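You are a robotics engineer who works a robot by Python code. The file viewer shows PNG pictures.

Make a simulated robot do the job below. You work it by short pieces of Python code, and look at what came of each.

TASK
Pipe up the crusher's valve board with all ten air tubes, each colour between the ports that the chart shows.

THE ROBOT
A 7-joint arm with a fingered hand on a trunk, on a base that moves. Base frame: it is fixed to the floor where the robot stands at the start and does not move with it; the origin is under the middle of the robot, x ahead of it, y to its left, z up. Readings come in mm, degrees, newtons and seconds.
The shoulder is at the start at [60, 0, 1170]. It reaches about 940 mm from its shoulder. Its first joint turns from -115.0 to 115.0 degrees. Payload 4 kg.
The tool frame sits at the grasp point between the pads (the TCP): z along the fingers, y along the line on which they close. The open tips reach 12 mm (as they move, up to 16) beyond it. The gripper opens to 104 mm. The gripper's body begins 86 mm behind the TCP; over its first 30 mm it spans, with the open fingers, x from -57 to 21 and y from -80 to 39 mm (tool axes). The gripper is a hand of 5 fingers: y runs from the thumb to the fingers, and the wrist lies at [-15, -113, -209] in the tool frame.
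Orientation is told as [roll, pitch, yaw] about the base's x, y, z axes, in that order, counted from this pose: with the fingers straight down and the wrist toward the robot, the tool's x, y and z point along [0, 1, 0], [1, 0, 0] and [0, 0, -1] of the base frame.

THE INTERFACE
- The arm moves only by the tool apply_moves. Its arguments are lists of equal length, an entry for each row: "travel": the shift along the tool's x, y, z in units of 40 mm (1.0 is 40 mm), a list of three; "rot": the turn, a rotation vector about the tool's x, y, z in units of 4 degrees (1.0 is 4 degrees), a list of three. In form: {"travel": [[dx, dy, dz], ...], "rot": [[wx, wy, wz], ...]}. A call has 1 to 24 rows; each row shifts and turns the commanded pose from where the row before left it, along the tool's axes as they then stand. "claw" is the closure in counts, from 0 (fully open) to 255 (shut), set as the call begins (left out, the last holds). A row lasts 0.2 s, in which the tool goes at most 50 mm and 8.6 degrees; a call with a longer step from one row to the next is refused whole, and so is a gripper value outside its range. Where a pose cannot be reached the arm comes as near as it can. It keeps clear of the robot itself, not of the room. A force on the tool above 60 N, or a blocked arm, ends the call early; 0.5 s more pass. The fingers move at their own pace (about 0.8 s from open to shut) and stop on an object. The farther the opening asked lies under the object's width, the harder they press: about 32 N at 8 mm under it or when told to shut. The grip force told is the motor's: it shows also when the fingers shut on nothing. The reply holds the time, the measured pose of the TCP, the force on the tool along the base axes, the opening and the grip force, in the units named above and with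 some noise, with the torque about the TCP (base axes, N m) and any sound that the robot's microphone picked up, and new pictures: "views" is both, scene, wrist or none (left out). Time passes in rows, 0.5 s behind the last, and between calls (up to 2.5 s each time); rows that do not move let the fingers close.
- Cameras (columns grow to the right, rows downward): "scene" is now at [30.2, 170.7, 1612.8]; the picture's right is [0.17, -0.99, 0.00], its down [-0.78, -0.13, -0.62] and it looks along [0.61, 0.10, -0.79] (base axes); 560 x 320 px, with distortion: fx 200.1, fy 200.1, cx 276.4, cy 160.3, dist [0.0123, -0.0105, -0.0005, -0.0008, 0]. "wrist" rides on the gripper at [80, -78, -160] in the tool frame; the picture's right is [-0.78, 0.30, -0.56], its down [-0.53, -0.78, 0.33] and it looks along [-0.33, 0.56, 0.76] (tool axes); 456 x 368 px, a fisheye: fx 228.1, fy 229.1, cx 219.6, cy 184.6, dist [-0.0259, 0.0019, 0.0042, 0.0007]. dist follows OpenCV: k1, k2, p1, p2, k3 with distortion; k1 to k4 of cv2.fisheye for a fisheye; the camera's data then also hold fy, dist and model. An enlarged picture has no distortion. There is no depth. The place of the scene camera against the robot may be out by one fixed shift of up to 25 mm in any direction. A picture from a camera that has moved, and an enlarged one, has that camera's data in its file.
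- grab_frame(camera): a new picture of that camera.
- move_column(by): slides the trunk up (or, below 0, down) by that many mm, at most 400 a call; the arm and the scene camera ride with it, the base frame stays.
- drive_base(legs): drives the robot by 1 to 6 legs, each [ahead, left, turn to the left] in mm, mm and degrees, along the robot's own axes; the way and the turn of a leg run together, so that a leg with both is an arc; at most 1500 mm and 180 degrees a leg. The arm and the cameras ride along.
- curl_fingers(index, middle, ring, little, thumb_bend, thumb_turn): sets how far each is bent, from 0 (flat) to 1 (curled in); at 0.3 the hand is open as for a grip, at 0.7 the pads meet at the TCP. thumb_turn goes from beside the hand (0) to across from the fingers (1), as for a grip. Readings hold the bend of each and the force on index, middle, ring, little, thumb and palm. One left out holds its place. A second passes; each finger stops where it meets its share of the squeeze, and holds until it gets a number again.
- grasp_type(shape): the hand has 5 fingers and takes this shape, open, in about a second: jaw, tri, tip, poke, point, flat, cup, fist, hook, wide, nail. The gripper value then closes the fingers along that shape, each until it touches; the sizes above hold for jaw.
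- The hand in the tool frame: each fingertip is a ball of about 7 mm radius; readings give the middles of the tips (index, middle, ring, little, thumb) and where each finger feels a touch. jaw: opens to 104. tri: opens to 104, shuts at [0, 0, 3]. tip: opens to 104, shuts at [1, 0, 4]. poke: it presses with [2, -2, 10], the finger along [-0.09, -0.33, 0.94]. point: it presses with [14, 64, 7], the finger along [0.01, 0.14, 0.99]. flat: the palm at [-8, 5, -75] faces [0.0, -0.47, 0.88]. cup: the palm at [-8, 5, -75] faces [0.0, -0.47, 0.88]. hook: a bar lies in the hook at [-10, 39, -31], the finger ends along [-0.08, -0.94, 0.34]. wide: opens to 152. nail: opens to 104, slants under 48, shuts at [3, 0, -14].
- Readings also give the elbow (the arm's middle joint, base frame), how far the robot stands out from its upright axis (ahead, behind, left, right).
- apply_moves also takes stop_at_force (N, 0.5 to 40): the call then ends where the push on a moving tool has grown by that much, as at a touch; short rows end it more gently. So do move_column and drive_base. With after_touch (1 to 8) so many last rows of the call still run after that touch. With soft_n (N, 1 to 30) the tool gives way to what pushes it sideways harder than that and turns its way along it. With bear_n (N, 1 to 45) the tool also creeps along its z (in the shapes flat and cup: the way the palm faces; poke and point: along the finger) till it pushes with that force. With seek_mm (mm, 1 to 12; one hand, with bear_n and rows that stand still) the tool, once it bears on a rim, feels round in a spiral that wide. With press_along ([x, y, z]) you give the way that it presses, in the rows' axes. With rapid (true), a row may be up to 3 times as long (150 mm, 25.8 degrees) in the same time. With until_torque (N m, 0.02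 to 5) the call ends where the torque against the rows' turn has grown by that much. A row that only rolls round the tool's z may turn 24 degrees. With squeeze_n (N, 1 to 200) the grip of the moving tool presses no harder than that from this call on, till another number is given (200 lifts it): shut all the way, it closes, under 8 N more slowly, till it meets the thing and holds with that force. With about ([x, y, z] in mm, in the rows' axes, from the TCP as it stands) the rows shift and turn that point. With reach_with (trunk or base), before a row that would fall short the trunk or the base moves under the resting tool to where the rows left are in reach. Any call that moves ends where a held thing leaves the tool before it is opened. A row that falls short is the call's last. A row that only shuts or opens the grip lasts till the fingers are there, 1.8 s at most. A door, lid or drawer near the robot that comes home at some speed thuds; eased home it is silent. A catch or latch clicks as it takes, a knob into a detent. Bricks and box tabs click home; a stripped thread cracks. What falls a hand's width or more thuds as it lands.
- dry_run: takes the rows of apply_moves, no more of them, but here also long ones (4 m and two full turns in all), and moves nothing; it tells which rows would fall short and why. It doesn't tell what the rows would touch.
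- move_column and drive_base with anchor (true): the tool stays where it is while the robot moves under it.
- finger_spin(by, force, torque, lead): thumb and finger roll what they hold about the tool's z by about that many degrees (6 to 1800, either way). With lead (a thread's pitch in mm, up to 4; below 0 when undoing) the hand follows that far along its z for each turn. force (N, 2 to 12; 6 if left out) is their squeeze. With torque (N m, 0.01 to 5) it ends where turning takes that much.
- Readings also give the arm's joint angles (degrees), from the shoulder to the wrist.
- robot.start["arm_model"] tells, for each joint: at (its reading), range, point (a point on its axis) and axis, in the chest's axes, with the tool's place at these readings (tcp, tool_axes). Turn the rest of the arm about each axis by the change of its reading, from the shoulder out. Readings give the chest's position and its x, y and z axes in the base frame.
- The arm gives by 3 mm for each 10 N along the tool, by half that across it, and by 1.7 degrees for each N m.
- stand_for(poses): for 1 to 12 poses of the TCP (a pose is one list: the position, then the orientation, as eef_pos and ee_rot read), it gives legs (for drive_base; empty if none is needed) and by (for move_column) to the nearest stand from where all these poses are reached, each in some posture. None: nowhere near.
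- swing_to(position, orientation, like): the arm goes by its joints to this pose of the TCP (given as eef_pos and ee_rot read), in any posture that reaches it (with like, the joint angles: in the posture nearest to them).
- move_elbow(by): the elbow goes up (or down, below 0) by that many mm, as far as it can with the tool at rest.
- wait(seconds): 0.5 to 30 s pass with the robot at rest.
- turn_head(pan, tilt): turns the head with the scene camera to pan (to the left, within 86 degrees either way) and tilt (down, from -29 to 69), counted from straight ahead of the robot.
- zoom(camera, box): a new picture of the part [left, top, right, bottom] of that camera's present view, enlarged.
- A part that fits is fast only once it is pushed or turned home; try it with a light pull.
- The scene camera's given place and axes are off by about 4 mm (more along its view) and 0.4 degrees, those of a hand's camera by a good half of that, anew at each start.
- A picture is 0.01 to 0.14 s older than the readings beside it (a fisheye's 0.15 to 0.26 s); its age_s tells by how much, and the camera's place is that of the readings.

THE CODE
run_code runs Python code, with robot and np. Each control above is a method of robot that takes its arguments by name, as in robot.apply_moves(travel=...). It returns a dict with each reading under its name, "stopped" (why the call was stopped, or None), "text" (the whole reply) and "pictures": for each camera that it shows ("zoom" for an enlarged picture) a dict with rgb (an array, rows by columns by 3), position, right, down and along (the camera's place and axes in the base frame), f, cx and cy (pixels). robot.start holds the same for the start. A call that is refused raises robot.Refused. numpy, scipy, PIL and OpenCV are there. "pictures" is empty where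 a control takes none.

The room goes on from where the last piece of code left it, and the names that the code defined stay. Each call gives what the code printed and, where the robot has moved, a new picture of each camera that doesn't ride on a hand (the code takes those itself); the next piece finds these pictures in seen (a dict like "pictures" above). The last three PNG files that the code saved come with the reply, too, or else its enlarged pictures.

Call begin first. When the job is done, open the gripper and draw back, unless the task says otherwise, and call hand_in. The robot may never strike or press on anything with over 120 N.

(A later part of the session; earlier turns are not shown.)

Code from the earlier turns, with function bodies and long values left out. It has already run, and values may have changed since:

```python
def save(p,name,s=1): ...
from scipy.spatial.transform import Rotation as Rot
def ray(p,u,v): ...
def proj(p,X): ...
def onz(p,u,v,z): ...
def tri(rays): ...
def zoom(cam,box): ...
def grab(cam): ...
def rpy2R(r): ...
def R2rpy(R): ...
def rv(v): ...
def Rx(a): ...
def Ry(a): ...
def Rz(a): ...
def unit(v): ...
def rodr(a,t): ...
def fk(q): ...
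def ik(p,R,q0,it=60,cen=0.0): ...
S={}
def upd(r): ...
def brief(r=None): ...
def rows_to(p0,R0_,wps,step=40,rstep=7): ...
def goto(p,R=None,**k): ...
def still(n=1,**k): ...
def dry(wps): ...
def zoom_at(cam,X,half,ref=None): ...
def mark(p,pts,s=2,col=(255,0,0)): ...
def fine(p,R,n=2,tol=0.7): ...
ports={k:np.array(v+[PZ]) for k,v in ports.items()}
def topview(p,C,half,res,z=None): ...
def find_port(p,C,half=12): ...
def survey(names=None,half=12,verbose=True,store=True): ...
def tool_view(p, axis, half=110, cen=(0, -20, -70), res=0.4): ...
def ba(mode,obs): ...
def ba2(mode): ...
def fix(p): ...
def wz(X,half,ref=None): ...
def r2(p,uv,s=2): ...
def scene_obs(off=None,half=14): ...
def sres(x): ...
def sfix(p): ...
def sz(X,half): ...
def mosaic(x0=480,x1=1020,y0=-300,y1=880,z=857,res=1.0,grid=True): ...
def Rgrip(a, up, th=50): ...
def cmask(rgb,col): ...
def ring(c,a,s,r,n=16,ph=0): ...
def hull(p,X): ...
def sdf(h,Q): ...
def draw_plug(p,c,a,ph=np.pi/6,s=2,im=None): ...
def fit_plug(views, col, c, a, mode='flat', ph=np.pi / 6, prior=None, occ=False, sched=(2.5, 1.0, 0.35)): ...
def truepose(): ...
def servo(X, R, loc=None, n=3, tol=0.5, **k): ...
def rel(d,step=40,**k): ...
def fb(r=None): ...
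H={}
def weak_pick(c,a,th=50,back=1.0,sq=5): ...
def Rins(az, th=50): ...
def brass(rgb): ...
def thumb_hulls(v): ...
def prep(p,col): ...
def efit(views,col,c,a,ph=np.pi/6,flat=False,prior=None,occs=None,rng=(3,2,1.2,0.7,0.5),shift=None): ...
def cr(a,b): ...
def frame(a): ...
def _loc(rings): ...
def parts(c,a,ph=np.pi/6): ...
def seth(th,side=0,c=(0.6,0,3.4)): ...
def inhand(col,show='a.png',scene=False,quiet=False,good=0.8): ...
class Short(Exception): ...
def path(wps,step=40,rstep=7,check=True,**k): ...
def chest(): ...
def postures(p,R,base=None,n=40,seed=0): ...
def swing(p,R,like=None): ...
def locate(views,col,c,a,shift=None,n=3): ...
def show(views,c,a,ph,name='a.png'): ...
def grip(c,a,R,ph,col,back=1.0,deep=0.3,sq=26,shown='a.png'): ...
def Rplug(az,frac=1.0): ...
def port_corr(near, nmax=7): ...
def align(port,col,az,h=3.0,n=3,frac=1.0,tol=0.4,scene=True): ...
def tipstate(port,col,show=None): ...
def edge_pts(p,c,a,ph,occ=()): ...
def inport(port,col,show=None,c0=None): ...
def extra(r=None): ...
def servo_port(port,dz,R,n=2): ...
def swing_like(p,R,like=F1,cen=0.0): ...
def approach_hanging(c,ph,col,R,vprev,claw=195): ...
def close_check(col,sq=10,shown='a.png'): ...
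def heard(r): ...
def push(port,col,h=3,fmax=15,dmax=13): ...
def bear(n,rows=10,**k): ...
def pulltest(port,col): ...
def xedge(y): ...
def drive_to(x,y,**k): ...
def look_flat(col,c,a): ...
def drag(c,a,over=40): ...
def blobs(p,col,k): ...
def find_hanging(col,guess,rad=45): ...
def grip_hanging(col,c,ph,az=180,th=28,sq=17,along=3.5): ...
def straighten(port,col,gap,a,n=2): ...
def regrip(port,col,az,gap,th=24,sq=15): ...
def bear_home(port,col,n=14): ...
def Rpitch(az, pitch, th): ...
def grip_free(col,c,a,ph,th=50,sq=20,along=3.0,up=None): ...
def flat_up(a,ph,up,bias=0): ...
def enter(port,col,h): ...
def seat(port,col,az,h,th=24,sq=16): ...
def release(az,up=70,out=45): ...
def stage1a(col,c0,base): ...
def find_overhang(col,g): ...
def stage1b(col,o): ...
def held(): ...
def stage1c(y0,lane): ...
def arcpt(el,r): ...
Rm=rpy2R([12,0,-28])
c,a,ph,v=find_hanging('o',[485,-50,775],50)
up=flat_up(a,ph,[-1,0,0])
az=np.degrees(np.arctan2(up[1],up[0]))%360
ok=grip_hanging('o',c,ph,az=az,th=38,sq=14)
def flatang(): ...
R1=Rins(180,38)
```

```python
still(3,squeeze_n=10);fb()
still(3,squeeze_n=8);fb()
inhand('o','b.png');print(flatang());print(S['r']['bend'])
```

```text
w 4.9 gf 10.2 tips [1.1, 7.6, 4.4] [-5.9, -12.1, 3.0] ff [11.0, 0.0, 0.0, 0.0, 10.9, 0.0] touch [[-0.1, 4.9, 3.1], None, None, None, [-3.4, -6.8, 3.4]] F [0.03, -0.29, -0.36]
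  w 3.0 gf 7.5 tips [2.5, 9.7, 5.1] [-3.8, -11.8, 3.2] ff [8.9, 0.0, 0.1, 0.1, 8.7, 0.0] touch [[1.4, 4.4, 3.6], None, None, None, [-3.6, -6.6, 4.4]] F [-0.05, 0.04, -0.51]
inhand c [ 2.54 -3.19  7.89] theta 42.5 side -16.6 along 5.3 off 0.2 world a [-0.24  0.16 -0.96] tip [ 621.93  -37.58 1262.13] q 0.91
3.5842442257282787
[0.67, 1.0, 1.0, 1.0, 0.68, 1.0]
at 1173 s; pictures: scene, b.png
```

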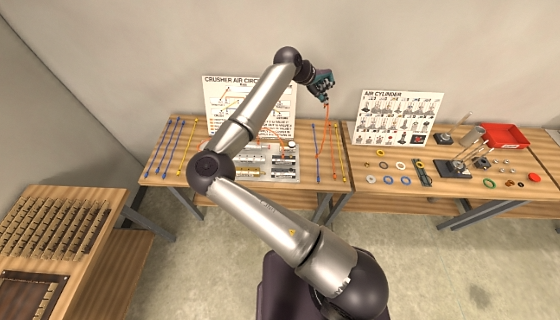

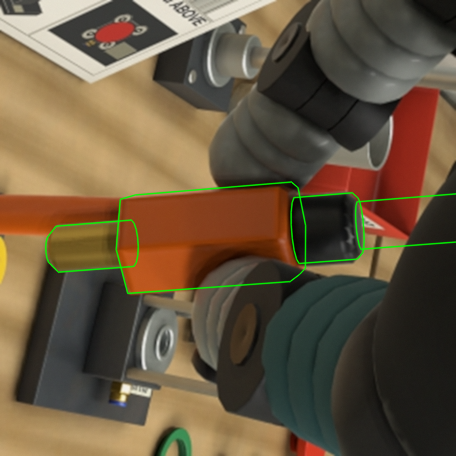

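```python
R70=Rins(75,40)
wps=[([445,-20,1285],R70),([440,0,985],R70)]
print(dry(wps))
path(wps,step=12,rstep=4);fb();brief();print(S['r']['elbow']);assert held()
save(grab('wrist'),'w.png',1.5)
```

```text
every row is in reach
fingertips at the last pose, as now bent (base frame): [[447.0, -4.0, 979.0], [444.0, 31.0, 1035.0], [441.0, 23.0, 1051.0], [439.0, 17.0, 1062.0], [426.0, -2.0, 984.0]]
  w 3.0 gf 8.2 tips [2.5, 9.7, 5.1] [-3.8, -11.8, 3.2] ff [8.8, 0.1, 0.0, 0.0, 8.8, 0.0] touch [[1.3, 5.2, 3.4], None, None, None, [-3.2, -7.1, 3.9]] F [0.3, 0.3, -0.3]
t 1185.6 p [436.1, -0.8, 986.4] rot [-39.8, 0.3, -15.1] F [0.3, 0.3, -0.3] w 3.0 q [-88.3, 101.7, -66.3, 116.8, -103.9, -29.9, 171.3]
[80.8, 334.2, 1246.6]
at 1186 s; pictures: scene, w.png
```

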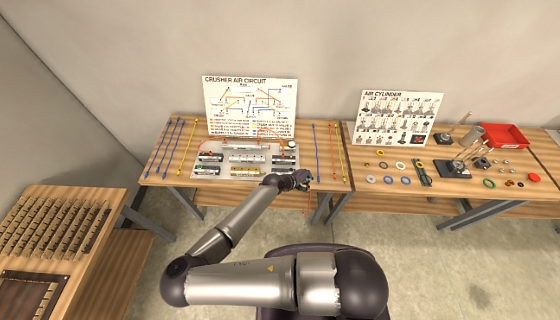

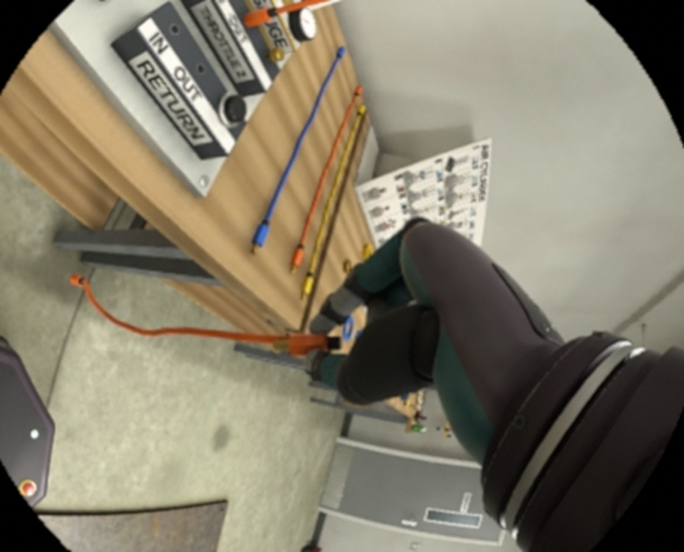

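```python
drive_to(25,160);fb();brief()
R70=Rins(80,38);P=ports['T2in']
wps=[([470,145,985],R70),([560,140,975],R70),(P+[-25,3,75],R70),(P+[0,0,55],R70)]
print(dry(wps))
path(wps,step=10,rstep=3);still(2);fb();brief();assert held()
inhand('o','b.png');save(grab('wrist'),'w.png',1.5);save(sz([620,135,900],50),'a.png',1.6)
```

```text
w 3.0 gf 7.5 tips [2.5, 9.7, 5.1] [-3.8, -11.8, 3.2] ff [8.9, 0.0, 0.0, 0.0, 8.8, 0.1] touch [[0.9, 5.5, 3.7], None, None, None, [-3.7, -7.1, 4.4]] F [0.1, 0.7, -0.1]
t 1190.3 p [452.6, 165.2, 985.0] rot [-39.9, 0.3, -15.4] F [0.1, 0.7, -0.1] w 3.0 q [-88.4, 101.7, -66.3, 116.8, -103.9, -30.0, 171.3]
every row is in reach
fingertips at the last pose, as now bent (base frame): [[672.0, 132.0, 942.0], [666.0, 165.0, 999.0], [663.0, 156.0, 1015.0], [661.0, 149.0, 1025.0], [651.0, 132.0, 947.0]]
  w 2.9 gf 8.1 tips [2.5, 9.7, 5.1] [-4.2, -12.1, 2.5] ff [9.0, 0.0, 0.0, 0.1, 7.5, 0.0] touch [[1.0, 4.8, 3.2], None, None, None, [-2.1, -6.6, 4.5]] F [-0.26, 0.6, -0.12]
t 1197.2 p [663.2, 134.2, 948.0] rot [-38.0, 0.0, -10.0] F [-0.26, 0.6, -0.12] w 2.9 q [-54.8, 105.2, -74.5, 80.1, -111.4, -27.5, 171.5]
inhand c [ 3.04 -3.03  7.69] theta 42.1 side -15.7 along 5.8 off -0.3 world a [-0.25  0.11 -0.96] tip [654.16 136.01 918.18] q 0.85
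at 1201 s; pictures: scene, b.png, w.png, a.png
```

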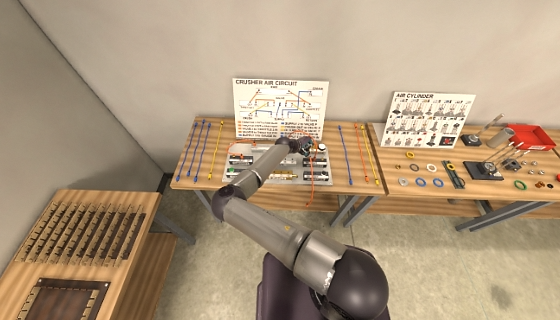

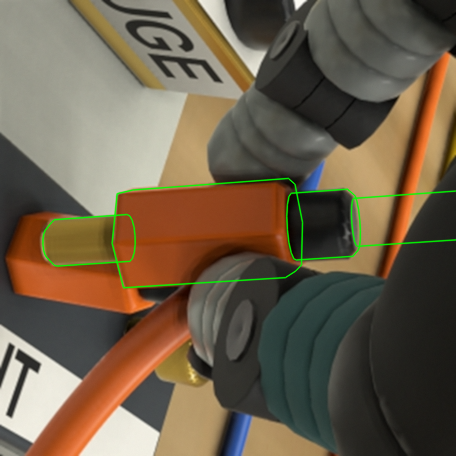

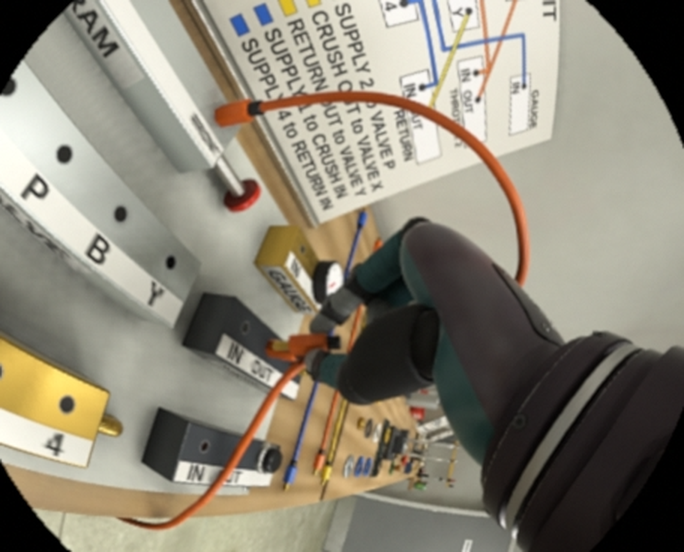

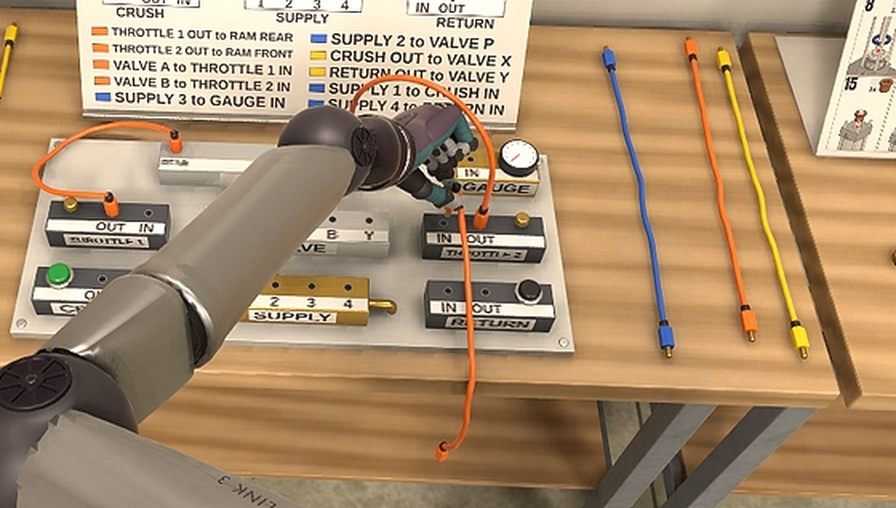

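```python
e=align('T2in','o',80,h=3.0);fb();brief()
```

```text
tip-port [-9.05  2.35 26.21] tilt 18.3 th 44.4 side -17.2 q 0.86 corr [ 0.82 -0.26 -0.21] 7
Traceback (most recent call last):
  File "code134", line 1, in <module>
    e=align('T2in','o',80,h=3.0);fb();brief()
  File "code61", line 37, in align
    r=goto(S['p']+dp,R@S['tR'].T@S['R'],step=6,rstep=3)
  File "code6", line 66, in goto
    def goto(p,R=None,**k): return path([(p,R)],**k)
                                   ~~~~^^^^^^^^^^^^^
  File "code43", line 6, in path
    if not t.startswith('every'): raise Short(t.split('\n')[0])
                                  ^^^^^^^^^^^^^^^^^^^^^^^^^^^^^
Short: would fall short: row 1, 2 (row 1: the arm would meet the robot's body; short by 10.0 mm and 9.0 degrees; another posture of the arm reaches the last pose; with reach_with the robot looks for a place from which the rows are in reach)
at 1207 s; pictures: scene, 2410_zoom.png, 2411_zoom.png, 2412_zoom.png
```

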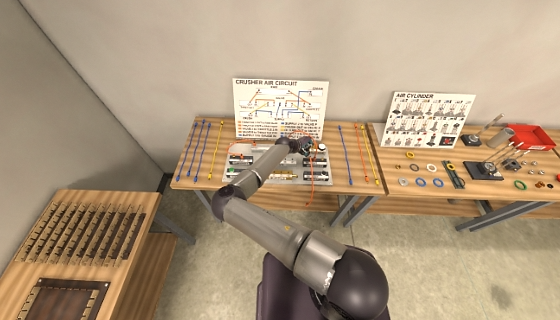

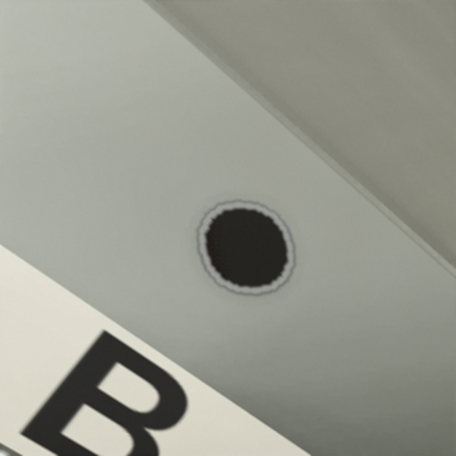

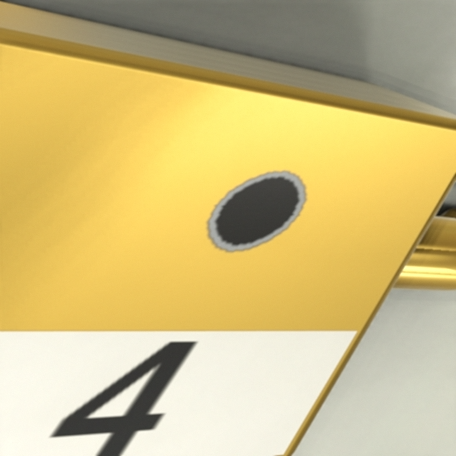

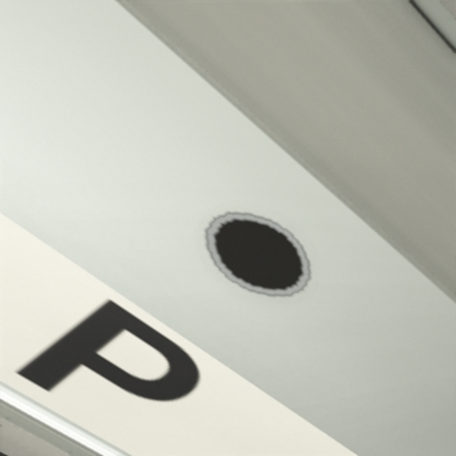

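```python
print([j['range'] for j in robot.start['arm_model']['joints']] if 'joints' in robot.start['arm_model'] else robot.start['arm_model'])
print(S['r']['elbow'])
r=upd(robot.move_elbow(by=120));brief();print(r['elbow'],extra());fb()
R=Rplug(80);print(R2rpy(R),dry([(S['p']+[0,0,-20],R)]))
```

```text
{'at': [-81.76, 6.62, 4.64, 117.71, -43.82, 61.39, 110.1], 'range': [[-112.0, 112.0], [-18.0, 155.0], [-147.0, 147.0], [2.0, 152.0], [-164.0, 164.0], [-115.0, 115.0], [-172.0, 172.0]], 'point': [[59.8, -1.6, -99.9], [59.8, -1.7, 0.1], [61.6, 10.1, 104.4], [65.6, 37.7, 347.8], [70.9, 130.1, 284.8], [82.1, 326.6, 151.0], [124.2, 326.7, 95.1]], 'axis': [[0.0001, 0.0015, -1.0], [-0.9897, 0.1434, 0.0001], [0.0164, 0.1126, 0.9935], [-0.9979, 0.0634, 0.0093], [0.0472, 0.8255, -0.5625], [-0.75, -0.3426, -0.5658], [0.6018, 0.0016, -0.7986]], 'slides': [False, False, False, False, False, False, False], 'tcp': [195.6, 342.0, -58.2], 'tool_axes': [[0.0, 1.0, 0.0019], [1.0, 0.0, 0.0], [0.0, 0.0019, -1.0]]}
[276.4, 432.7, 1226.8]
t 1210.7 p [664.9, 134.6, 947.7] rot [-38.0, 0.0, -10.0] F [0.5, 0.0, -0.6] w 2.9 q [-54.5, 104.4, -73.7, 79.9, -113.1, -26.8, 172.3]
[283.1, 435.5, 1233.8] ['out of reach, approached as far as the arm can: row 1']
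  w 2.9 gf 7.6 tips [2.5, 9.7, 5.1] [-4.2, -12.1, 2.5] ff [8.9, 0.0, 0.0, 0.0, 7.2, 0.0] touch [[1.3, 5.4, 4.6], None, None, None, [-2.2, -6.6, 4.0]] F [0.5, 0.0, -0.6]
[-44.44 -17.19 -10.  ] would fall short: row 1, 2 (row 1: the arm would meet the robot's body; short by 9.0 mm and 9.0 degrees; another posture of the arm reaches the last pose; with reach_with the robot looks for a place from which the rows are in reach)
fingertips at the last pose, as now bent (base frame): [[674.0, 132.0, 925.0], [654.0, 173.0, 972.0], [647.0, 167.0, 988.0], [641.0, 162.0, 998.0], [652.0, 132.0, 924.0]]
at 1211 s; pictures: scene
```

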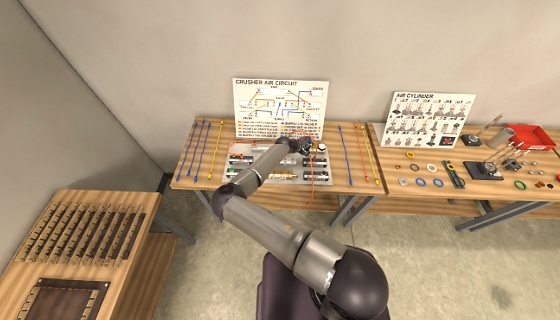

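```python
q0=np.array(S['r']['joint angles']);cp,CA=chest();print(cp)
Rt=Rplug(80);pt=ports['T2in']+[0,0,18]
for o in postures(pt,Rt): print(o[0].round(),round(o[1]),o[2].round())
def follow(q,pA,RA,pB,RB,n=12,cen=0.05):
    rv_=Rot.from_matrix(RB@RA.T).as_rotvec();mx=0
    for t in np.linspace(0,1,n+1)[1:]:
        q,e,er=ik(pA+(pB-pA)*t,Rot.from_rotvec(rv_*t).as_matrix()@RA,q,it=15,cen=cen);q,e,er=ik(pA+(pB-pA)*t,Rot.from_rotvec(rv_*t).as_matrix()@RA,q,it=8);mx=max(mx,e+er)
    return q,mx
for d in [(0,0,0),(0,-150,0),(0,150,0),(0,0,-150),(0,0,80),(100,0,0),(-80,0,0),(0,-150,-150),(100,150,-100),(0,-250,0)]:
    d=np.array(d,float)
    q1,m1=follow(q0,S['p']-cp,S['R'],S['p']-cp-d,S['R'],cen=0.0);q2,m2=follow(q1,S['p']-cp-d,S['R'],pt-cp-d,Rt,cen=0.0)
    print(d,q1.round(),round(m1,1),q2.round(),round(m2,1),(cp+d+fk(q2)[2][3]).round())
```

```text
[  26.2  160.2 1319.1]
[-25.  84. -11.  76.  82. -53. -65.] 62 [ 402.  305. 1353.]
[-33.  87. -22.  76. -88.  45. 116.] 56 [ 379.  348. 1339.]
[-53. 102. -54.  76. -37.  22.  95.] 53 [ 293.  430. 1244.]
[-59. 113. -68.  76.  11.  19.  61.] 42 [ 251.  434. 1181.]
[ -62.  121.  -77.   76. -138.  -23. -141.] 26 [ 226.  422. 1136.]
[ 27. 142. 105.  76. 148.  89.  46.] 13 [ 276.   59. 1042.]
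[0. 0. 0.] [ -54.  105.  -75.   80. -112.  -28.  172.] 0.1 [ -59.  146. -112.   76.  -90.  -46.  172.] 48.9 [ 188.  327. 1030.]
[   0. -150.    0.] [ -60.  127. -114.   66.  -90.  -64.  172.] 29.9 [ -54.  142. -139.   59.  -91.  -68.  172.] 73.8 [ 212.  182. 1042.]
[  0. 150.   0.] [ -29.   88.  -52.   82. -104.   -2.  133.] 0.0 [ -30.   95.  -43.   81. -103.   26.  142.] 0.0 [ 388.  482. 1286.]
[   0.    0. -150.] [ -56.   88.  -80.   88. -117.  -33.  161.] 0.0 [ -64.  125. -101.   91.  -94.  -40.  172.] 6.9 [211. 418. 971.]
[ 0.  0. 80.] [-54. 129. -93.  70. -90. -40. 172.] 11.4 [ -48.  152. -128.   62.  -91.  -50.  172.] 76.0 [ 197.  280. 1091.]
[100.   0.   0.] [ -65.   97.  -62.  100. -105.  -15.  161.] 0.0 [-89. 146. -84.  95. -90. -43. 172.] 43.0 [ 191.  354. 1029.]
[-80.   0.   0.] [ -40.  121. -108.   58.  -92.  -49.  172.] 10.4 [ -36.  140. -136.   55.  -91.  -50.  172.] 62.1 [ 190.  291. 1052.]
[   0. -150. -150.] [ -62.  113. -114.   75.  -97.  -69.  172.] 5.2 [ -60.  135. -135.   76.  -90.  -71.  172.] 37.5 [212. 222. 922.]
[ 100.  150. -100.] [ -23.   56.  -35.  110. -128.   17.  133.] 0.0 [ -24.   69.  -28.  111. -128.   46.  149.] 0.0 [ 485.  439. 1345.]
[   0. -250.    0.] [ -56.  124. -127.   47.  -91.  -74.  172.] 54.3 [ -51.  130. -147.   35.  -94.  -77.  172.] 92.4 [ 255.  115. 1093.]
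at 1211 s; pictures: none, as the robot has not moved
```

```python
r=upd(robot.drive_base(legs=[[30,150,0]],anchor=True));brief();print(extra());fb()
e=align('T2in','o',80,h=3.0);fb();brief()
```

```text
t 1215.0 p [665.2, 141.4, 947.1] rot [-38.0, 0.0, -10.0] F [-0.6, 0.3, 0.5] w 2.9 q [-23.8, 78.1, -38.5, 89.4, -117.0, 11.0, 134.0]
[]
  w 2.9 gf 7.9 tips [2.5, 9.7, 5.1] [-4.2, -12.1, 2.5] ff [9.0, 0.0, 0.1, 0.0, 7.4, 0.1] touch [[1.1, 5.7, 3.8], None, None, None, [-2.5, -7.3, 3.9]] F [-0.6, 0.3, 0.5]
tip-port [-7.97  9.14 26.75] tilt 19.6 th 45.5 side -18.2 q 0.81 corr [-0.26 -0.26  0.38] 6
tip-port [-0.06 -2.56  5.33] tilt 3.7 th 41.8 side -17.9 q 0.79 corr [ 0.09  0.26 -0.05] 6
tip-port [-1.4   0.09  4.  ] tilt 0.4 th 41.3 side -17.6 q 0.75 corr [ 0.88 -0.02 -0.53] 6
tip-port [ 0.41 -0.06  3.47] tilt 0.8 th 42.2 side -17.2 q 0.80 corr [-0.38 -0.99  0.09] 6
  w 2.6 gf 8.2 tips [2.5, 9.7, 5.1] [-4.2, -12.1, 2.5] ff [9.2, 0.1, 0.0, 0.0, 7.1, 0.0] touch [[0.5, 5.1, 4.2], None, None, None, [-2.1, -7.1, 4.5]] F [0.02, 0.14, 0.22]
t 1223.3 p [665.3, 138.6, 925.5] rot [-41.6, -17.7, -9.9] F [0.02, 0.14, 0.22] w 2.6 q [-25.2, 85.3, -34.0, 91.3, -121.9, 35.3, 152.1]
at 1223 s; pictures: scene, a.png
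```

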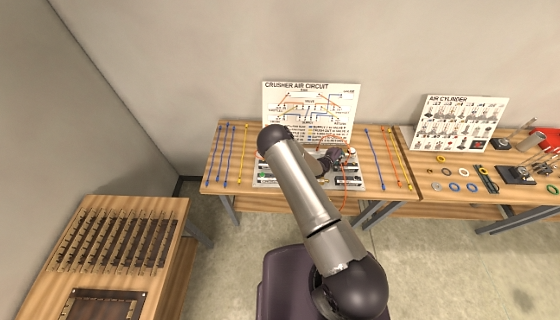

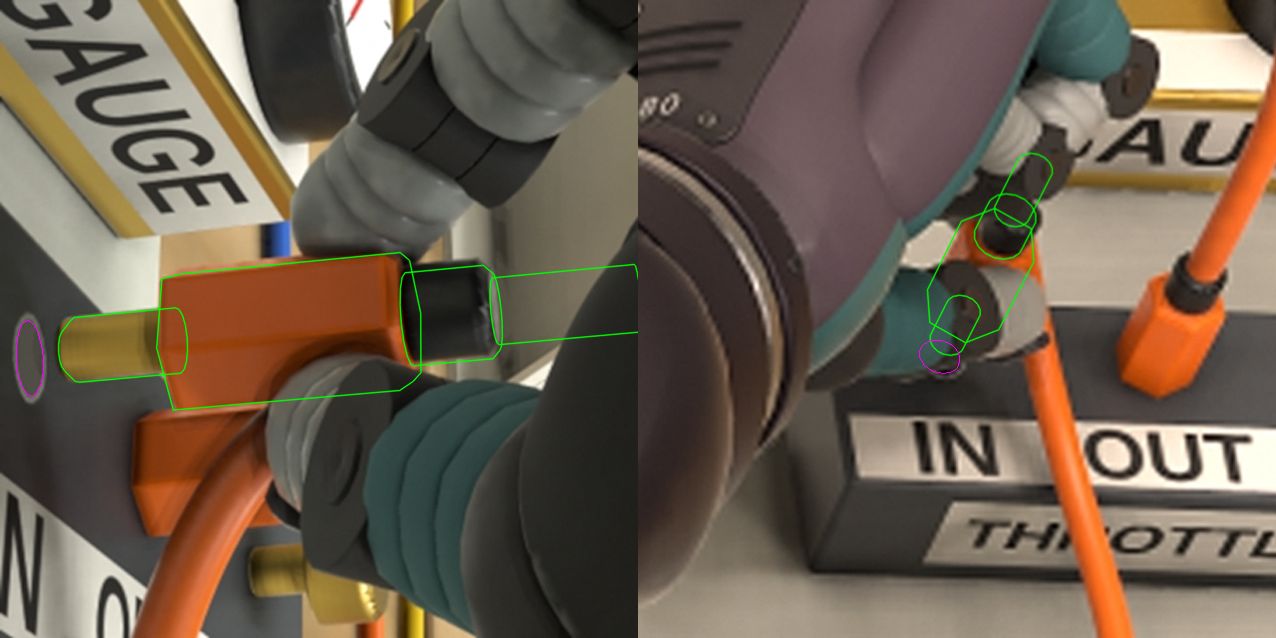

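```python
ok=seat('T2in','o',80,e[2],th=30,sq=15);print(ok);brief()
```

```text
entry F [0.32, 0.12, 4.1]
  gap 7.8 a [-0.07  0.03 -1.  ] q 0.79 F [0.32, 0.12, 4.1] G-axis [1.83 2.05 4.67] []
  gap 7.3 a [-0.04  0.03 -1.  ] q 0.85 F [1.63, 0.28, 5.21] G-axis [1.13 2.31 4.62] []
  gap 6.5 a [-0.01 -0.02 -1.  ] q 0.84 F [1.63, -0.23, 3.61] G-axis [0.73 2.61 5.11] []
  gap 5.5 a [-0.05 -0.04 -1.  ] q 0.87 F [1.19, -0.06, 5.75] G-axis [0.85 2.84 4.08] []
  last err [ 0.31  0.35 -0.79]
  w 4.7 gf 14.9 tips [5.4, 10.9, 5.6] [0.0, -9.8, 2.9] ff [15.0, 0.1, 0.0, 0.1, 13.8, 0.0] touch [[3.9, 7.1, 4.3], None, None, None, [0.6, -5.4, 3.0]] F [0.77, -0.92, 0.51]
  gap 6.3 a [-0.08 -0.1  -0.99] q 0.71 F [0.77, -0.92, 0.51] G-axis [ 0.04 -3.73  3.48] []
  gap 6.4 a [-0.07 -0.08 -0.99] q 0.71 F [3.91, -0.75, 1.31] G-axis [-0.17 -3.87  3.37] []
  gap 6.6 a [-0.01 -0.02 -1.  ] q 0.75 F [4.83, 0.24, -0.02] G-axis [-0.48 -4.77  3.58] []
  w 4.8 gf 14.9 tips [5.4, 10.9, 5.6] [-1.9, -8.2, 2.6] ff [17.1, 0.0, 0.0, 0.0, 16.3, 0.0] touch [[4.2, 6.1, 5.5], None, None, None, [-1.0, -4.8, 1.8]] F [2.25, 1.61, 14.32]
  gap 6.7 a [-0.03 -0.01 -1.  ] q 0.53 F [2.25, 1.61, 14.32] G-axis [ 0.21 -4.34 -1.51] []
  last err [ 0.13 -1.15 -0.09]
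  w 8.1 gf 14.9 tips [10.2, 9.2, 4.0] [-0.4, -9.1, 1.6] ff [12.8, 0.0, 0.0, 0.1, 12.1, 0.0] touch [[8.5, 5.6, 5.8], None, None, None, [1.5, -5.2, 2.3]] F [1.39, -0.73, 0.21]
  gap 5.8 a [-0.1  -0.01 -0.99] q 0.59 F [1.39, -0.73, 0.21] G-axis [-1.4  -1.16  5.57] []
  gap 5.8 a [-0.07 -0.04 -1.  ] q 0.56 F [4.67, -0.61, 0.0] G-axis [-1.82 -0.49  5.5 ] []
  gap 6.1 a [-0.03 -0.04 -1.  ] q 0.59 F [7.02, 1.87, 1.12] G-axis [-2.02 -0.99  5.11] []
  w 8.3 gf 15.3 tips [10.2, 6.1, 2.5] [-6.4, -6.8, 0.2] ff [20.6, 0.1, 0.0, 0.0, 13.6, 0.1] touch [[8.1, 4.8, 6.1], None, None, None, [-5.5, -1.5, 1.3]] F [3.99, 4.27, 11.67]
  gap 5.2 a [-0.06  0.02 -1.  ] q 0.42 F [3.99, 4.27, 11.67] G-axis [-2.99  2.4  -3.46] []
  last err [ 0.28 -0.52  0.51]
  w 0.1 gf 15.1 tips [1.8, 2.1, 3.8] [-0.7, -6.4, 2.2] ff [0.0, 0.0, 0.1, 0.0, 0.0, 0.1] touch None F [0.01, -0.01, -0.02]
  gap 1.8 a [ 0.  0. -1.] q 0.02 F [0.01, -0.01, -0.02] G-axis [-0.1  -0.45  7.09] []
  w 0.1 gf 5.3 tips [2.4, 1.0, 2.6] [-2.1, -9.5, 3.6] ff [29.5, 0.0, 0.0, 0.0, 0.0, 0.0] touch [[4.1, 2.0, 9.0], None, None, None, None] F [-1.21, -0.42, 13.32]
  gap 3.4 a [ 0.  0. -1.] q 0.03 F [-1.21, -0.42, 13.32] G-axis [ 2.07 -1.18 -6.23] []
  gap 3.5 a [-0.  0. -1.] q 0.03 F [-0.52, -0.64, 8.19] G-axis [ 1.16 -0.83 -6.18] []
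  w 0.1 gf 5.2 tips [2.4, 1.0, 2.6] [-1.8, -7.5, 4.6] ff [30.0, 0.0, 0.1, 0.1, 0.0, 0.0] touch [[3.5, 2.1, 9.1], None, None, None, None] F [-1.25, -0.41, 15.8]
  gap 3.4 a [-0. -0. -1.] q 0.03 F [-1.25, -0.41, 15.8] G-axis [ 1.68 -1.05 -6.25] []
  gap 3.5 a [-0. -0. -1.] q 0.03 F [-0.96, 0.53, 10.57] G-axis [ 1.74 -1.1  -6.24] []
False
t 1290.2 p [665.4, 134.8, 903.3] rot [-30.5, -0.1, -9.8] F [-0.96, 0.53, 10.57] w 0.1 q [-6.5, 75.0, -19.7, 86.9, -131.3, 20.1, 134.6]
at 1292 s; pictures: scene, b.png
```

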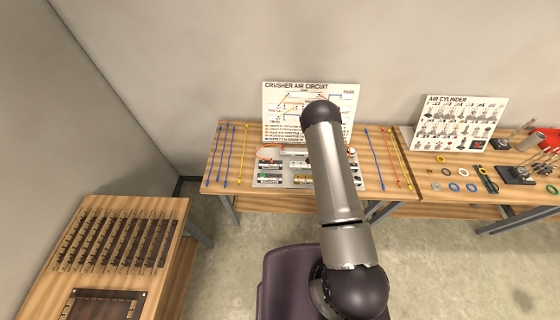

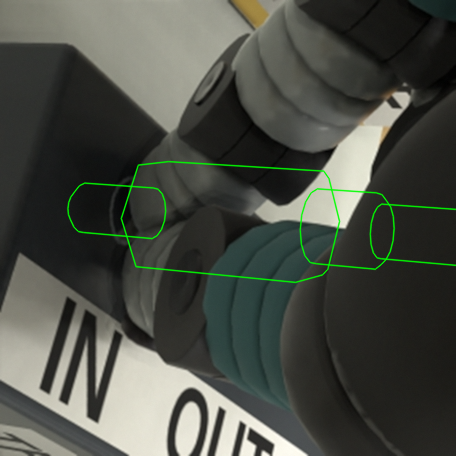

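```python
rel([0,0,25],step=8);still(3,claw=200)
path([(S['p']+[-60,30,25],S['R']),(S['p']+[-170,60,70],S['R'])],step=15)
save(grab('wrist'),'w.png',2);save(sz([560,135,800],70),'a.png',1.8);brief()
```

```text
t 1299.9 p [491.4, 193.4, 994.1] rot [-30.4, 0.1, -9.8] F [-0.5, 0.5, -0.1] w 19.6 q [-10.1, 52.3, -12.0, 127.6, -140.9, 39.4, 145.3]
at 1300 s; pictures: scene, w.png, a.png
```

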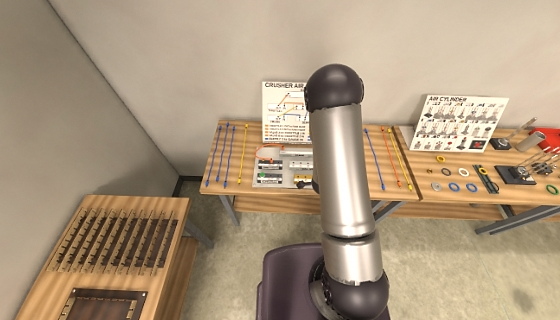

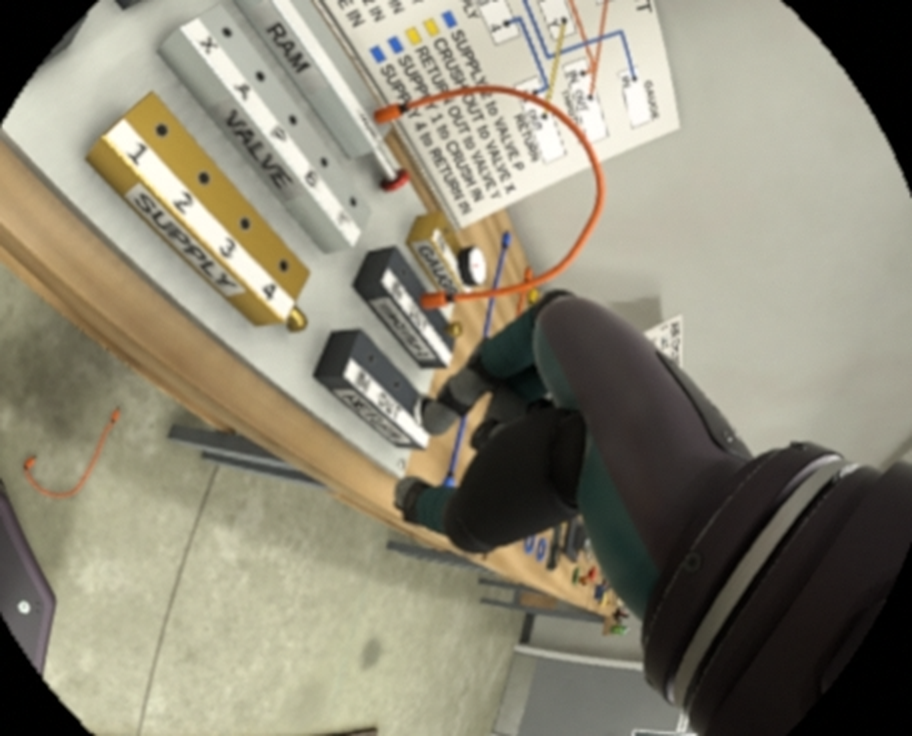

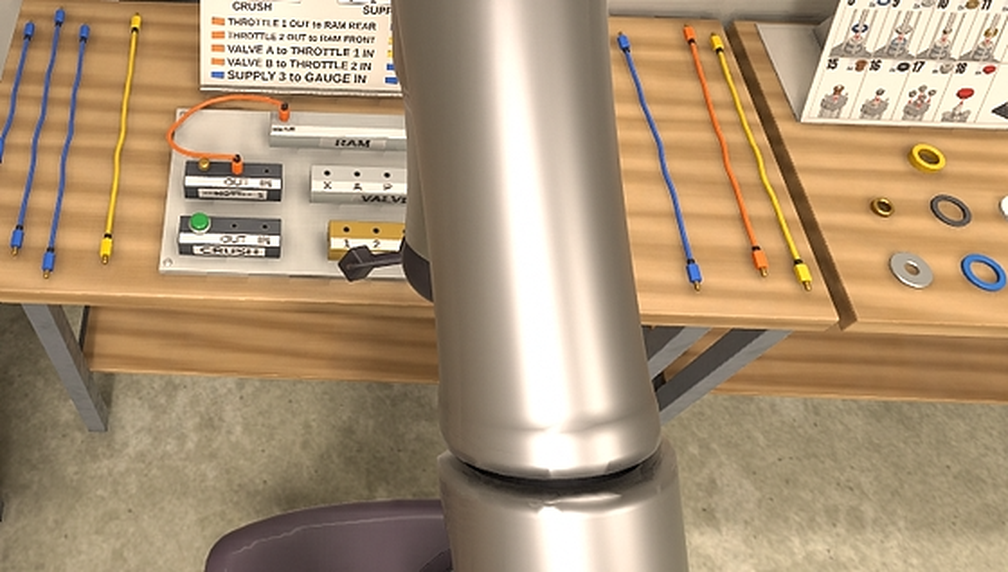

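```python
w=fix(grab('wrist'))
A_=onz(w,117/2,412/2,6);B_=onz(w,29/2,463/2,6);M_=onz(w,65/2,495/2,3);print(A_,B_,M_)
v=wz((A_+B_)/2,45);save(v,'a.png',1.5)
save(wz(ports['T2in'],18),'b.png',1.2);print(chest()[0],S['r']['text'])
```

```text
[556.88 -22.33   6.  ] [351.21 140.05   6.  ] [321.7   28.55   3.  ]
[  57.3  315.8 1314.1] clock: 1299.9
eef_pos: [491.4, 193.4, 994.1]
ee_rot: [-30.4, 0.1, -9.8]
contact_force: [-0.5, 0.5, -0.1]
wrist_torque: [0.0, 0.0, -0.03]
gripper_width: 19.6
gripper_force: 0.1
shape: tip
bend: [0.61, 0.93, 0.95, 0.96, 0.62, 1.0]
finger forces: [0.0, 0.0, 0.0, 0.0, 0.0, 0.1]
fingertips: [[-0.3, 18.4, 4.3], [-7.6, -3.5, -47.5], [-24.7, -7.1, -56.2], [-36.6, -8.0, -62.0], [0.4, -19.2, 3.1]]
joint angles: [-10.1, 52.3, -12.0, 127.6, -140.9, 39.4, 145.3]
elbow: [390.0, 358.1, 1530.1]
joints allow a turn about the tool's z of: [200.0, -360.0]
trunk travel left (down, up): [-894.0, 96.0]
robot x, y, heading: [59.1, 316.6, -0.2]
stands out: [487.0, 276.0, 276.0, 276.0]
chest position: [57.3, 315.8, 1314.1]
chest axes: [[1.0, -0.0059, -0.0013], [0.0059, 1.0, -0.0007], [0.0013, 0.0007, 1.0]]
head pan, tilt: [0.1, 55.0]
at 1300 s; pictures: a.png, b.png
```

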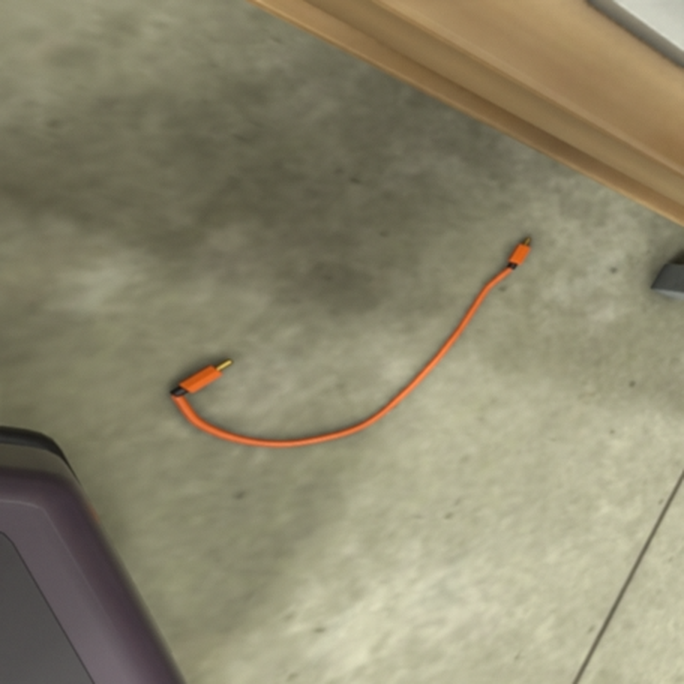

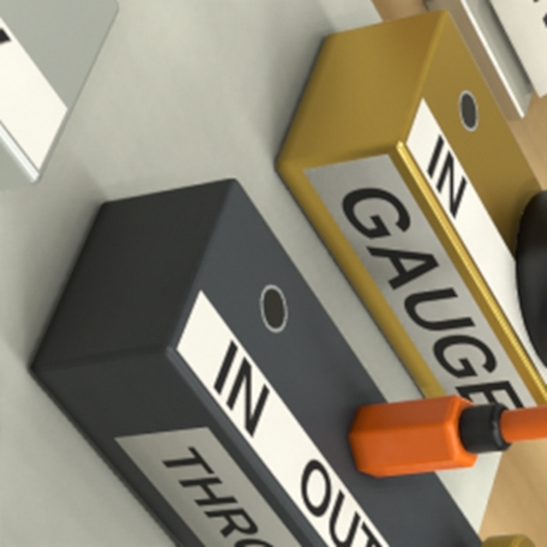

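```python
r=upd(robot.turn_head(pan=86,tilt=69));save(r['pictures']['scene'],'a.png',1.6)
r=upd(robot.turn_head(pan=-86,tilt=69));save(r['pictures']['scene'],'b.png',1.6)
r=upd(robot.turn_head(pan=0,tilt=60))
```

```text
at 1307 s; pictures: scene, a.png, b.png
```

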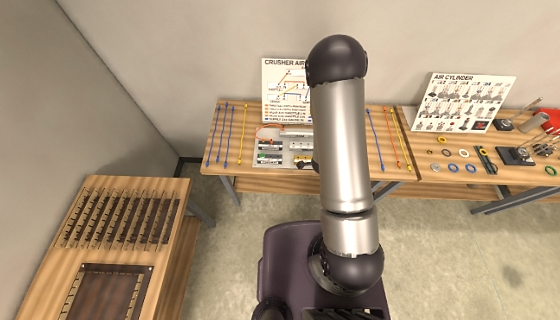

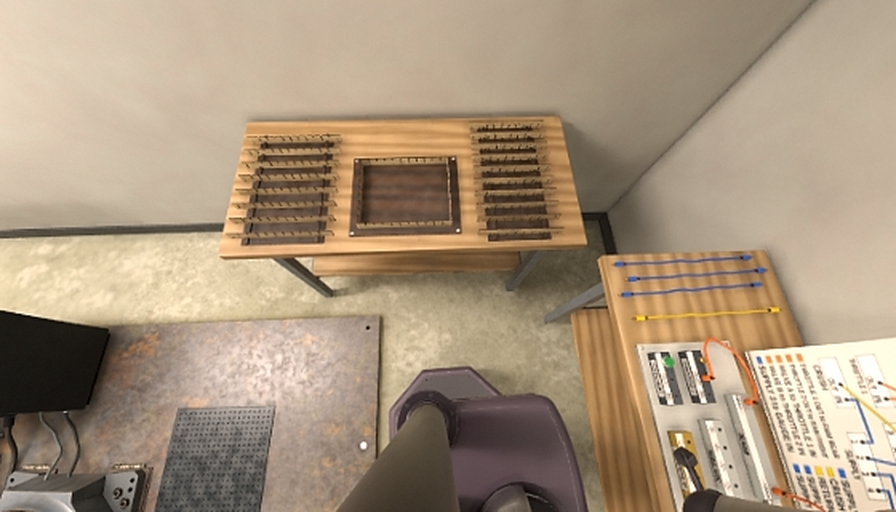

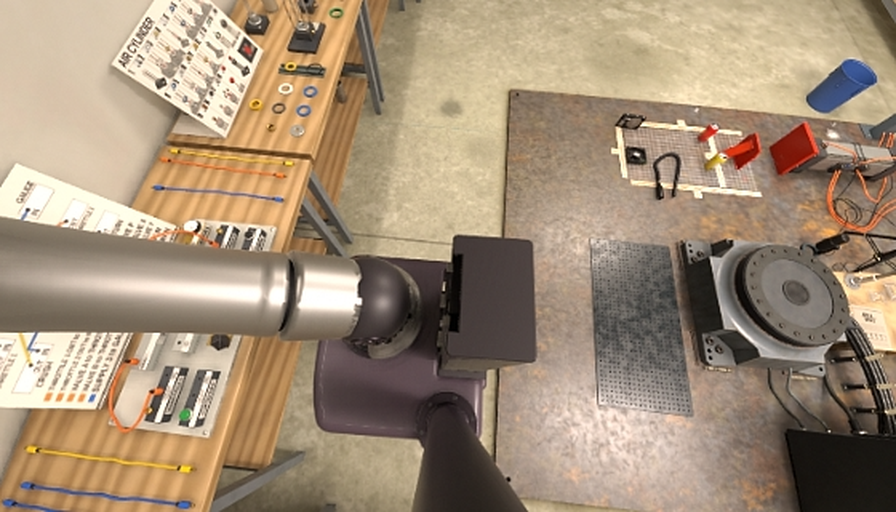

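```python
pc=onz(v,178/1.5,392/1.5,6);pt_=onz(v,230/1.5,362/1.5,6);print(pc,pt_)
aF=unit(pt_-pc);cF=pc+aF*19;print(aF,cF,np.degrees(np.arctan2(aF[1],aF[0])))
for sgn in (1,-1):
    x=sgn*aF;z=np.array([0,0,-1.]);R=np.stack([x,np.cross(z,x),z],1);print('rpy',R2rpy(R),'wrist',cF+R@[-15,-113,-209],'cam',cF+R@[80,-78,-160])
    for base in [(0,530,560),(20,540,480)]:
        print(base)
        for o in postures(cF+[0,0,5],R,base=base,n=25)[:4]: print('  ',o[0].round(),round(o[1]),o[2].round())
```

```text
[338.57 146.02   6.  ] [370.74 130.27   6.  ]
[ 0.9  -0.44  0.  ] [355.63 137.67   6.  ] -26.07392260872914
rpy [   0.      0.   -116.07] wrist [391.83 245.76 215.  ] cam [461.77 172.56 166.  ]
(0, 530, 560)
   [ 50.  91.  12.  76.  83. -45. -24.] 62 [285. 261. 553.]
   [ 12. 100. -38.  76.   9.  15.  99.] 55 [397. 458. 498.]
   [  5. 107. -49.  76.  48.  20.  70.] 48 [394. 501. 460.]
   [  -2.  116.  -61.   76. -105.  -30. -123.] 39 [374. 542. 406.]
(20, 540, 480)
   [ 12.  88. -40.  89.  17.  12.  84.] 63 [423. 468. 489.]
   [ 50.  77.   8.  89.  86. -42. -24.] 62 [300. 277. 556.]
   [  6.  94. -48.  89.  52.  16.  56.] 61 [427. 503. 455.]
   [   1.  100.  -55.   89. -111.  -22. -135.] 37 [425. 530. 422.]
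rpy [ 0.    0.   63.93] wrist [319.44  29.57 215.  ] cam [249.49 102.77 166.  ]
(0, 530, 560)
   [  72.  103.   25.   40.    0.   64. -136.] 36 [163. 203. 480.]
   [ 45. 108. -47.  40. -94. -82.  24.] 33 [293. 292. 450.]
   [  80.  109.   49.   40.  -30.   66. -126.] 32 [116. 202. 447.]
   [ 86. 119.  79.  40. 115. -75.  62.] 26 [ 82. 224. 389.]
(20, 540, 480)
   [  78.   90.   27.   55.   -2.   63. -134.] 34 [151. 196. 478.]
   [  44.   96.  -44.   55. -101.  -85.   18.] 30 [331. 297. 445.]
   [ 94. 109.  74.  55. 120. -76.  69.] 18 [ 55. 209. 363.]
at 1307 s; pictures: none, as the robot has not moved
```

```python
path([([420,200,1100],S['R'])],step=25)
drive_to(20,535);brief()
RF=rpy2R([0,0,64])
swing_like([355,137,1080],RF,[78,70,27,75,-2,63,-134]);brief();print(S['r']['elbow'])
r=upd(robot.move_column(by=-400));brief()
r=upd(robot.turn_head(pan=-45,tilt=60))
```

```text
t 1310.7 p [385.7, 419.4, 1099.4] rot [-30.4, 0.1, -9.7] F [-0.9, 0.4, 0.2] w 19.6 q [-16.6, 26.0, -18.3, 144.8, -133.8, 33.4, 133.1]
t 1317.0 p [354.9, 135.7, 1079.8] rot [0.2, 0.1, 64.0] F [-0.7, -0.2, -0.3] w 19.6 q [82.1, 59.5, 30.5, 74.4, 3.9, 72.7, -126.2]
[117.2, 235.6, 1491.7]
t 1322.4 p [353.9, 138.1, 680.7] rot [0.2, 0.1, 64.0] F [-0.1, 0.8, 0.3] w 19.6 q [81.9, 59.3, 30.1, 74.5, 4.2, 72.7, -126.4]
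at 1324 s; pictures: scene
```

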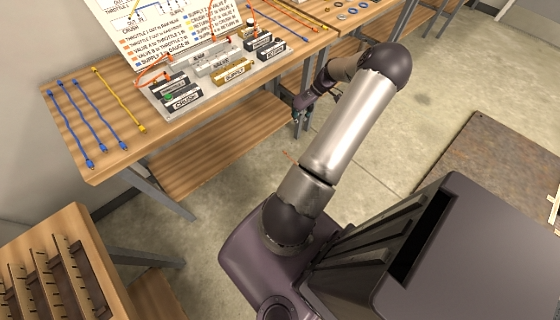

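```python
r=upd(robot.move_column(by=-400,stop_at_force=8));brief();print(r['stopped'],chest()[0])
upd(robot.grasp_type(shape='nail'));r=still(3,claw=190);fb();print(r['bend'])
path([([355,137,110],RF)],step=20);still(2);brief()
v=wz(cF,40);save(v,'a.png');save(grab('wrist'),'w.png',1.5)
```

```text
t 1349.5 p [353.2, 138.0, 280.6] rot [0.2, 0.1, 64.0] F [-0.6, -0.2, -1.0] w 19.6 q [81.9, 59.4, 30.1, 74.4, 4.2, 72.7, -126.5]
None [ 17.8 531.  515.9]
  w 26.7 gf 0.1 tips [2.5, 20.2, -14.0] [1.9, -20.8, -15.1] ff [0.1, 0.1, 0.1, 0.1, 0.0, 0.0] touch None F [-0.11, -0.04, 0.08]
[0.71, 0.93, 0.95, 0.96, 0.5, 1.0]
t 1356.0 p [355.1, 135.8, 110.5] rot [-0.1, 0.1, 64.2] F [0.14, -0.28, 0.22] w 26.7 q [78.9, 80.0, 26.4, 65.0, 0.7, 62.6, -132.5]
at 1356 s; pictures: scene, a.png, w.png
```

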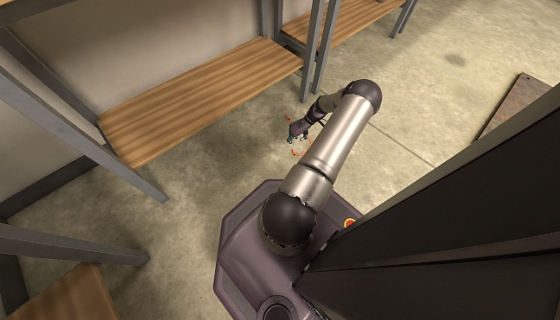

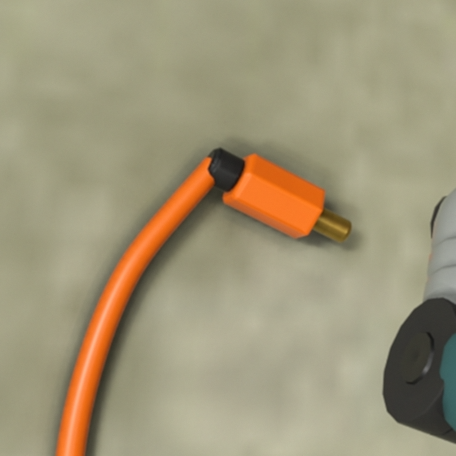

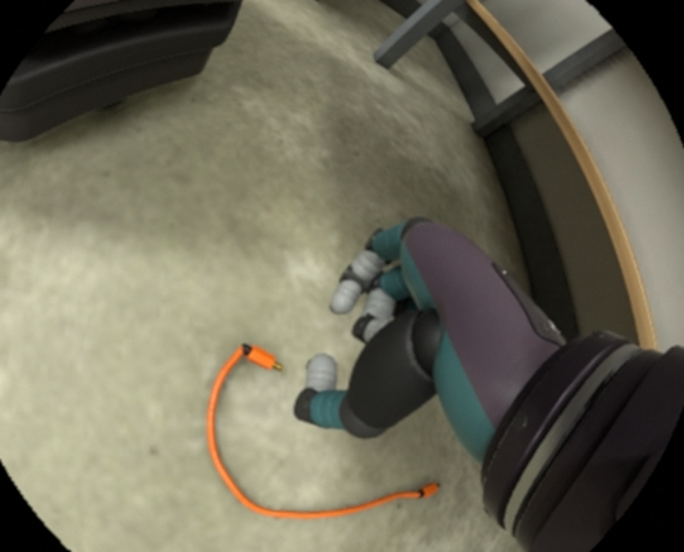

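```python
bl=[onz(v,*b,6) for b,n in blobs(v,'o',21)];print(bl);c0=min(bl,key=lambda p:np.linalg.norm(p-cF))
v=wz(c0,22);o=fit_plug([v],'o',c0,aF,sched=(2.5,));o=efit([v],'o',np.r_[o[0][:2],6],np.r_[o[1][:2],0],np.pi/6,flat=True,rng=(2,1,0.5));print(o[:4]);show([v],*o[:3],name='c.png')
cF,aF=o[0],o[1]
x=-unit(np.r_[aF[:2],0]);z=np.array([0,0,-1.]);RF=np.stack([x,np.cross(z,x),z],1)
still(2,claw=197);fb()
ft=np.array(S['r']['fingertips']);mid=(ft[0]+ft[4])/2;print(mid)
print(servo(cF+[0,0,25],RF,loc=mid,n=2,step=10))
v=wz(cF,30);save(v,'a.png');save(sz(cF,8),'b.png',1.5)
```

```text
[array([363.21, 139.86,   6.  ]), array([335.82, 134.73,   6.  ])]
(array([361.91, 140.39,   6.  ]), array([ 0.91, -0.42,  0.  ]), np.float64(0.8870760955915244), [0.7969992160797119])
  w 24.0 gf 0.1 tips [2.4, 19.2, -13.9] [1.4, -20.1, -14.7] ff [0.1, 0.0, 0.0, 0.0, 0.1, 0.0] touch None F [0.01, 0.08, 0.01]
[  1.9   -0.45 -14.3 ]
[362.41 139.03  30.52]
at 1361 s; pictures: scene, c.png, a.png, b.png
```

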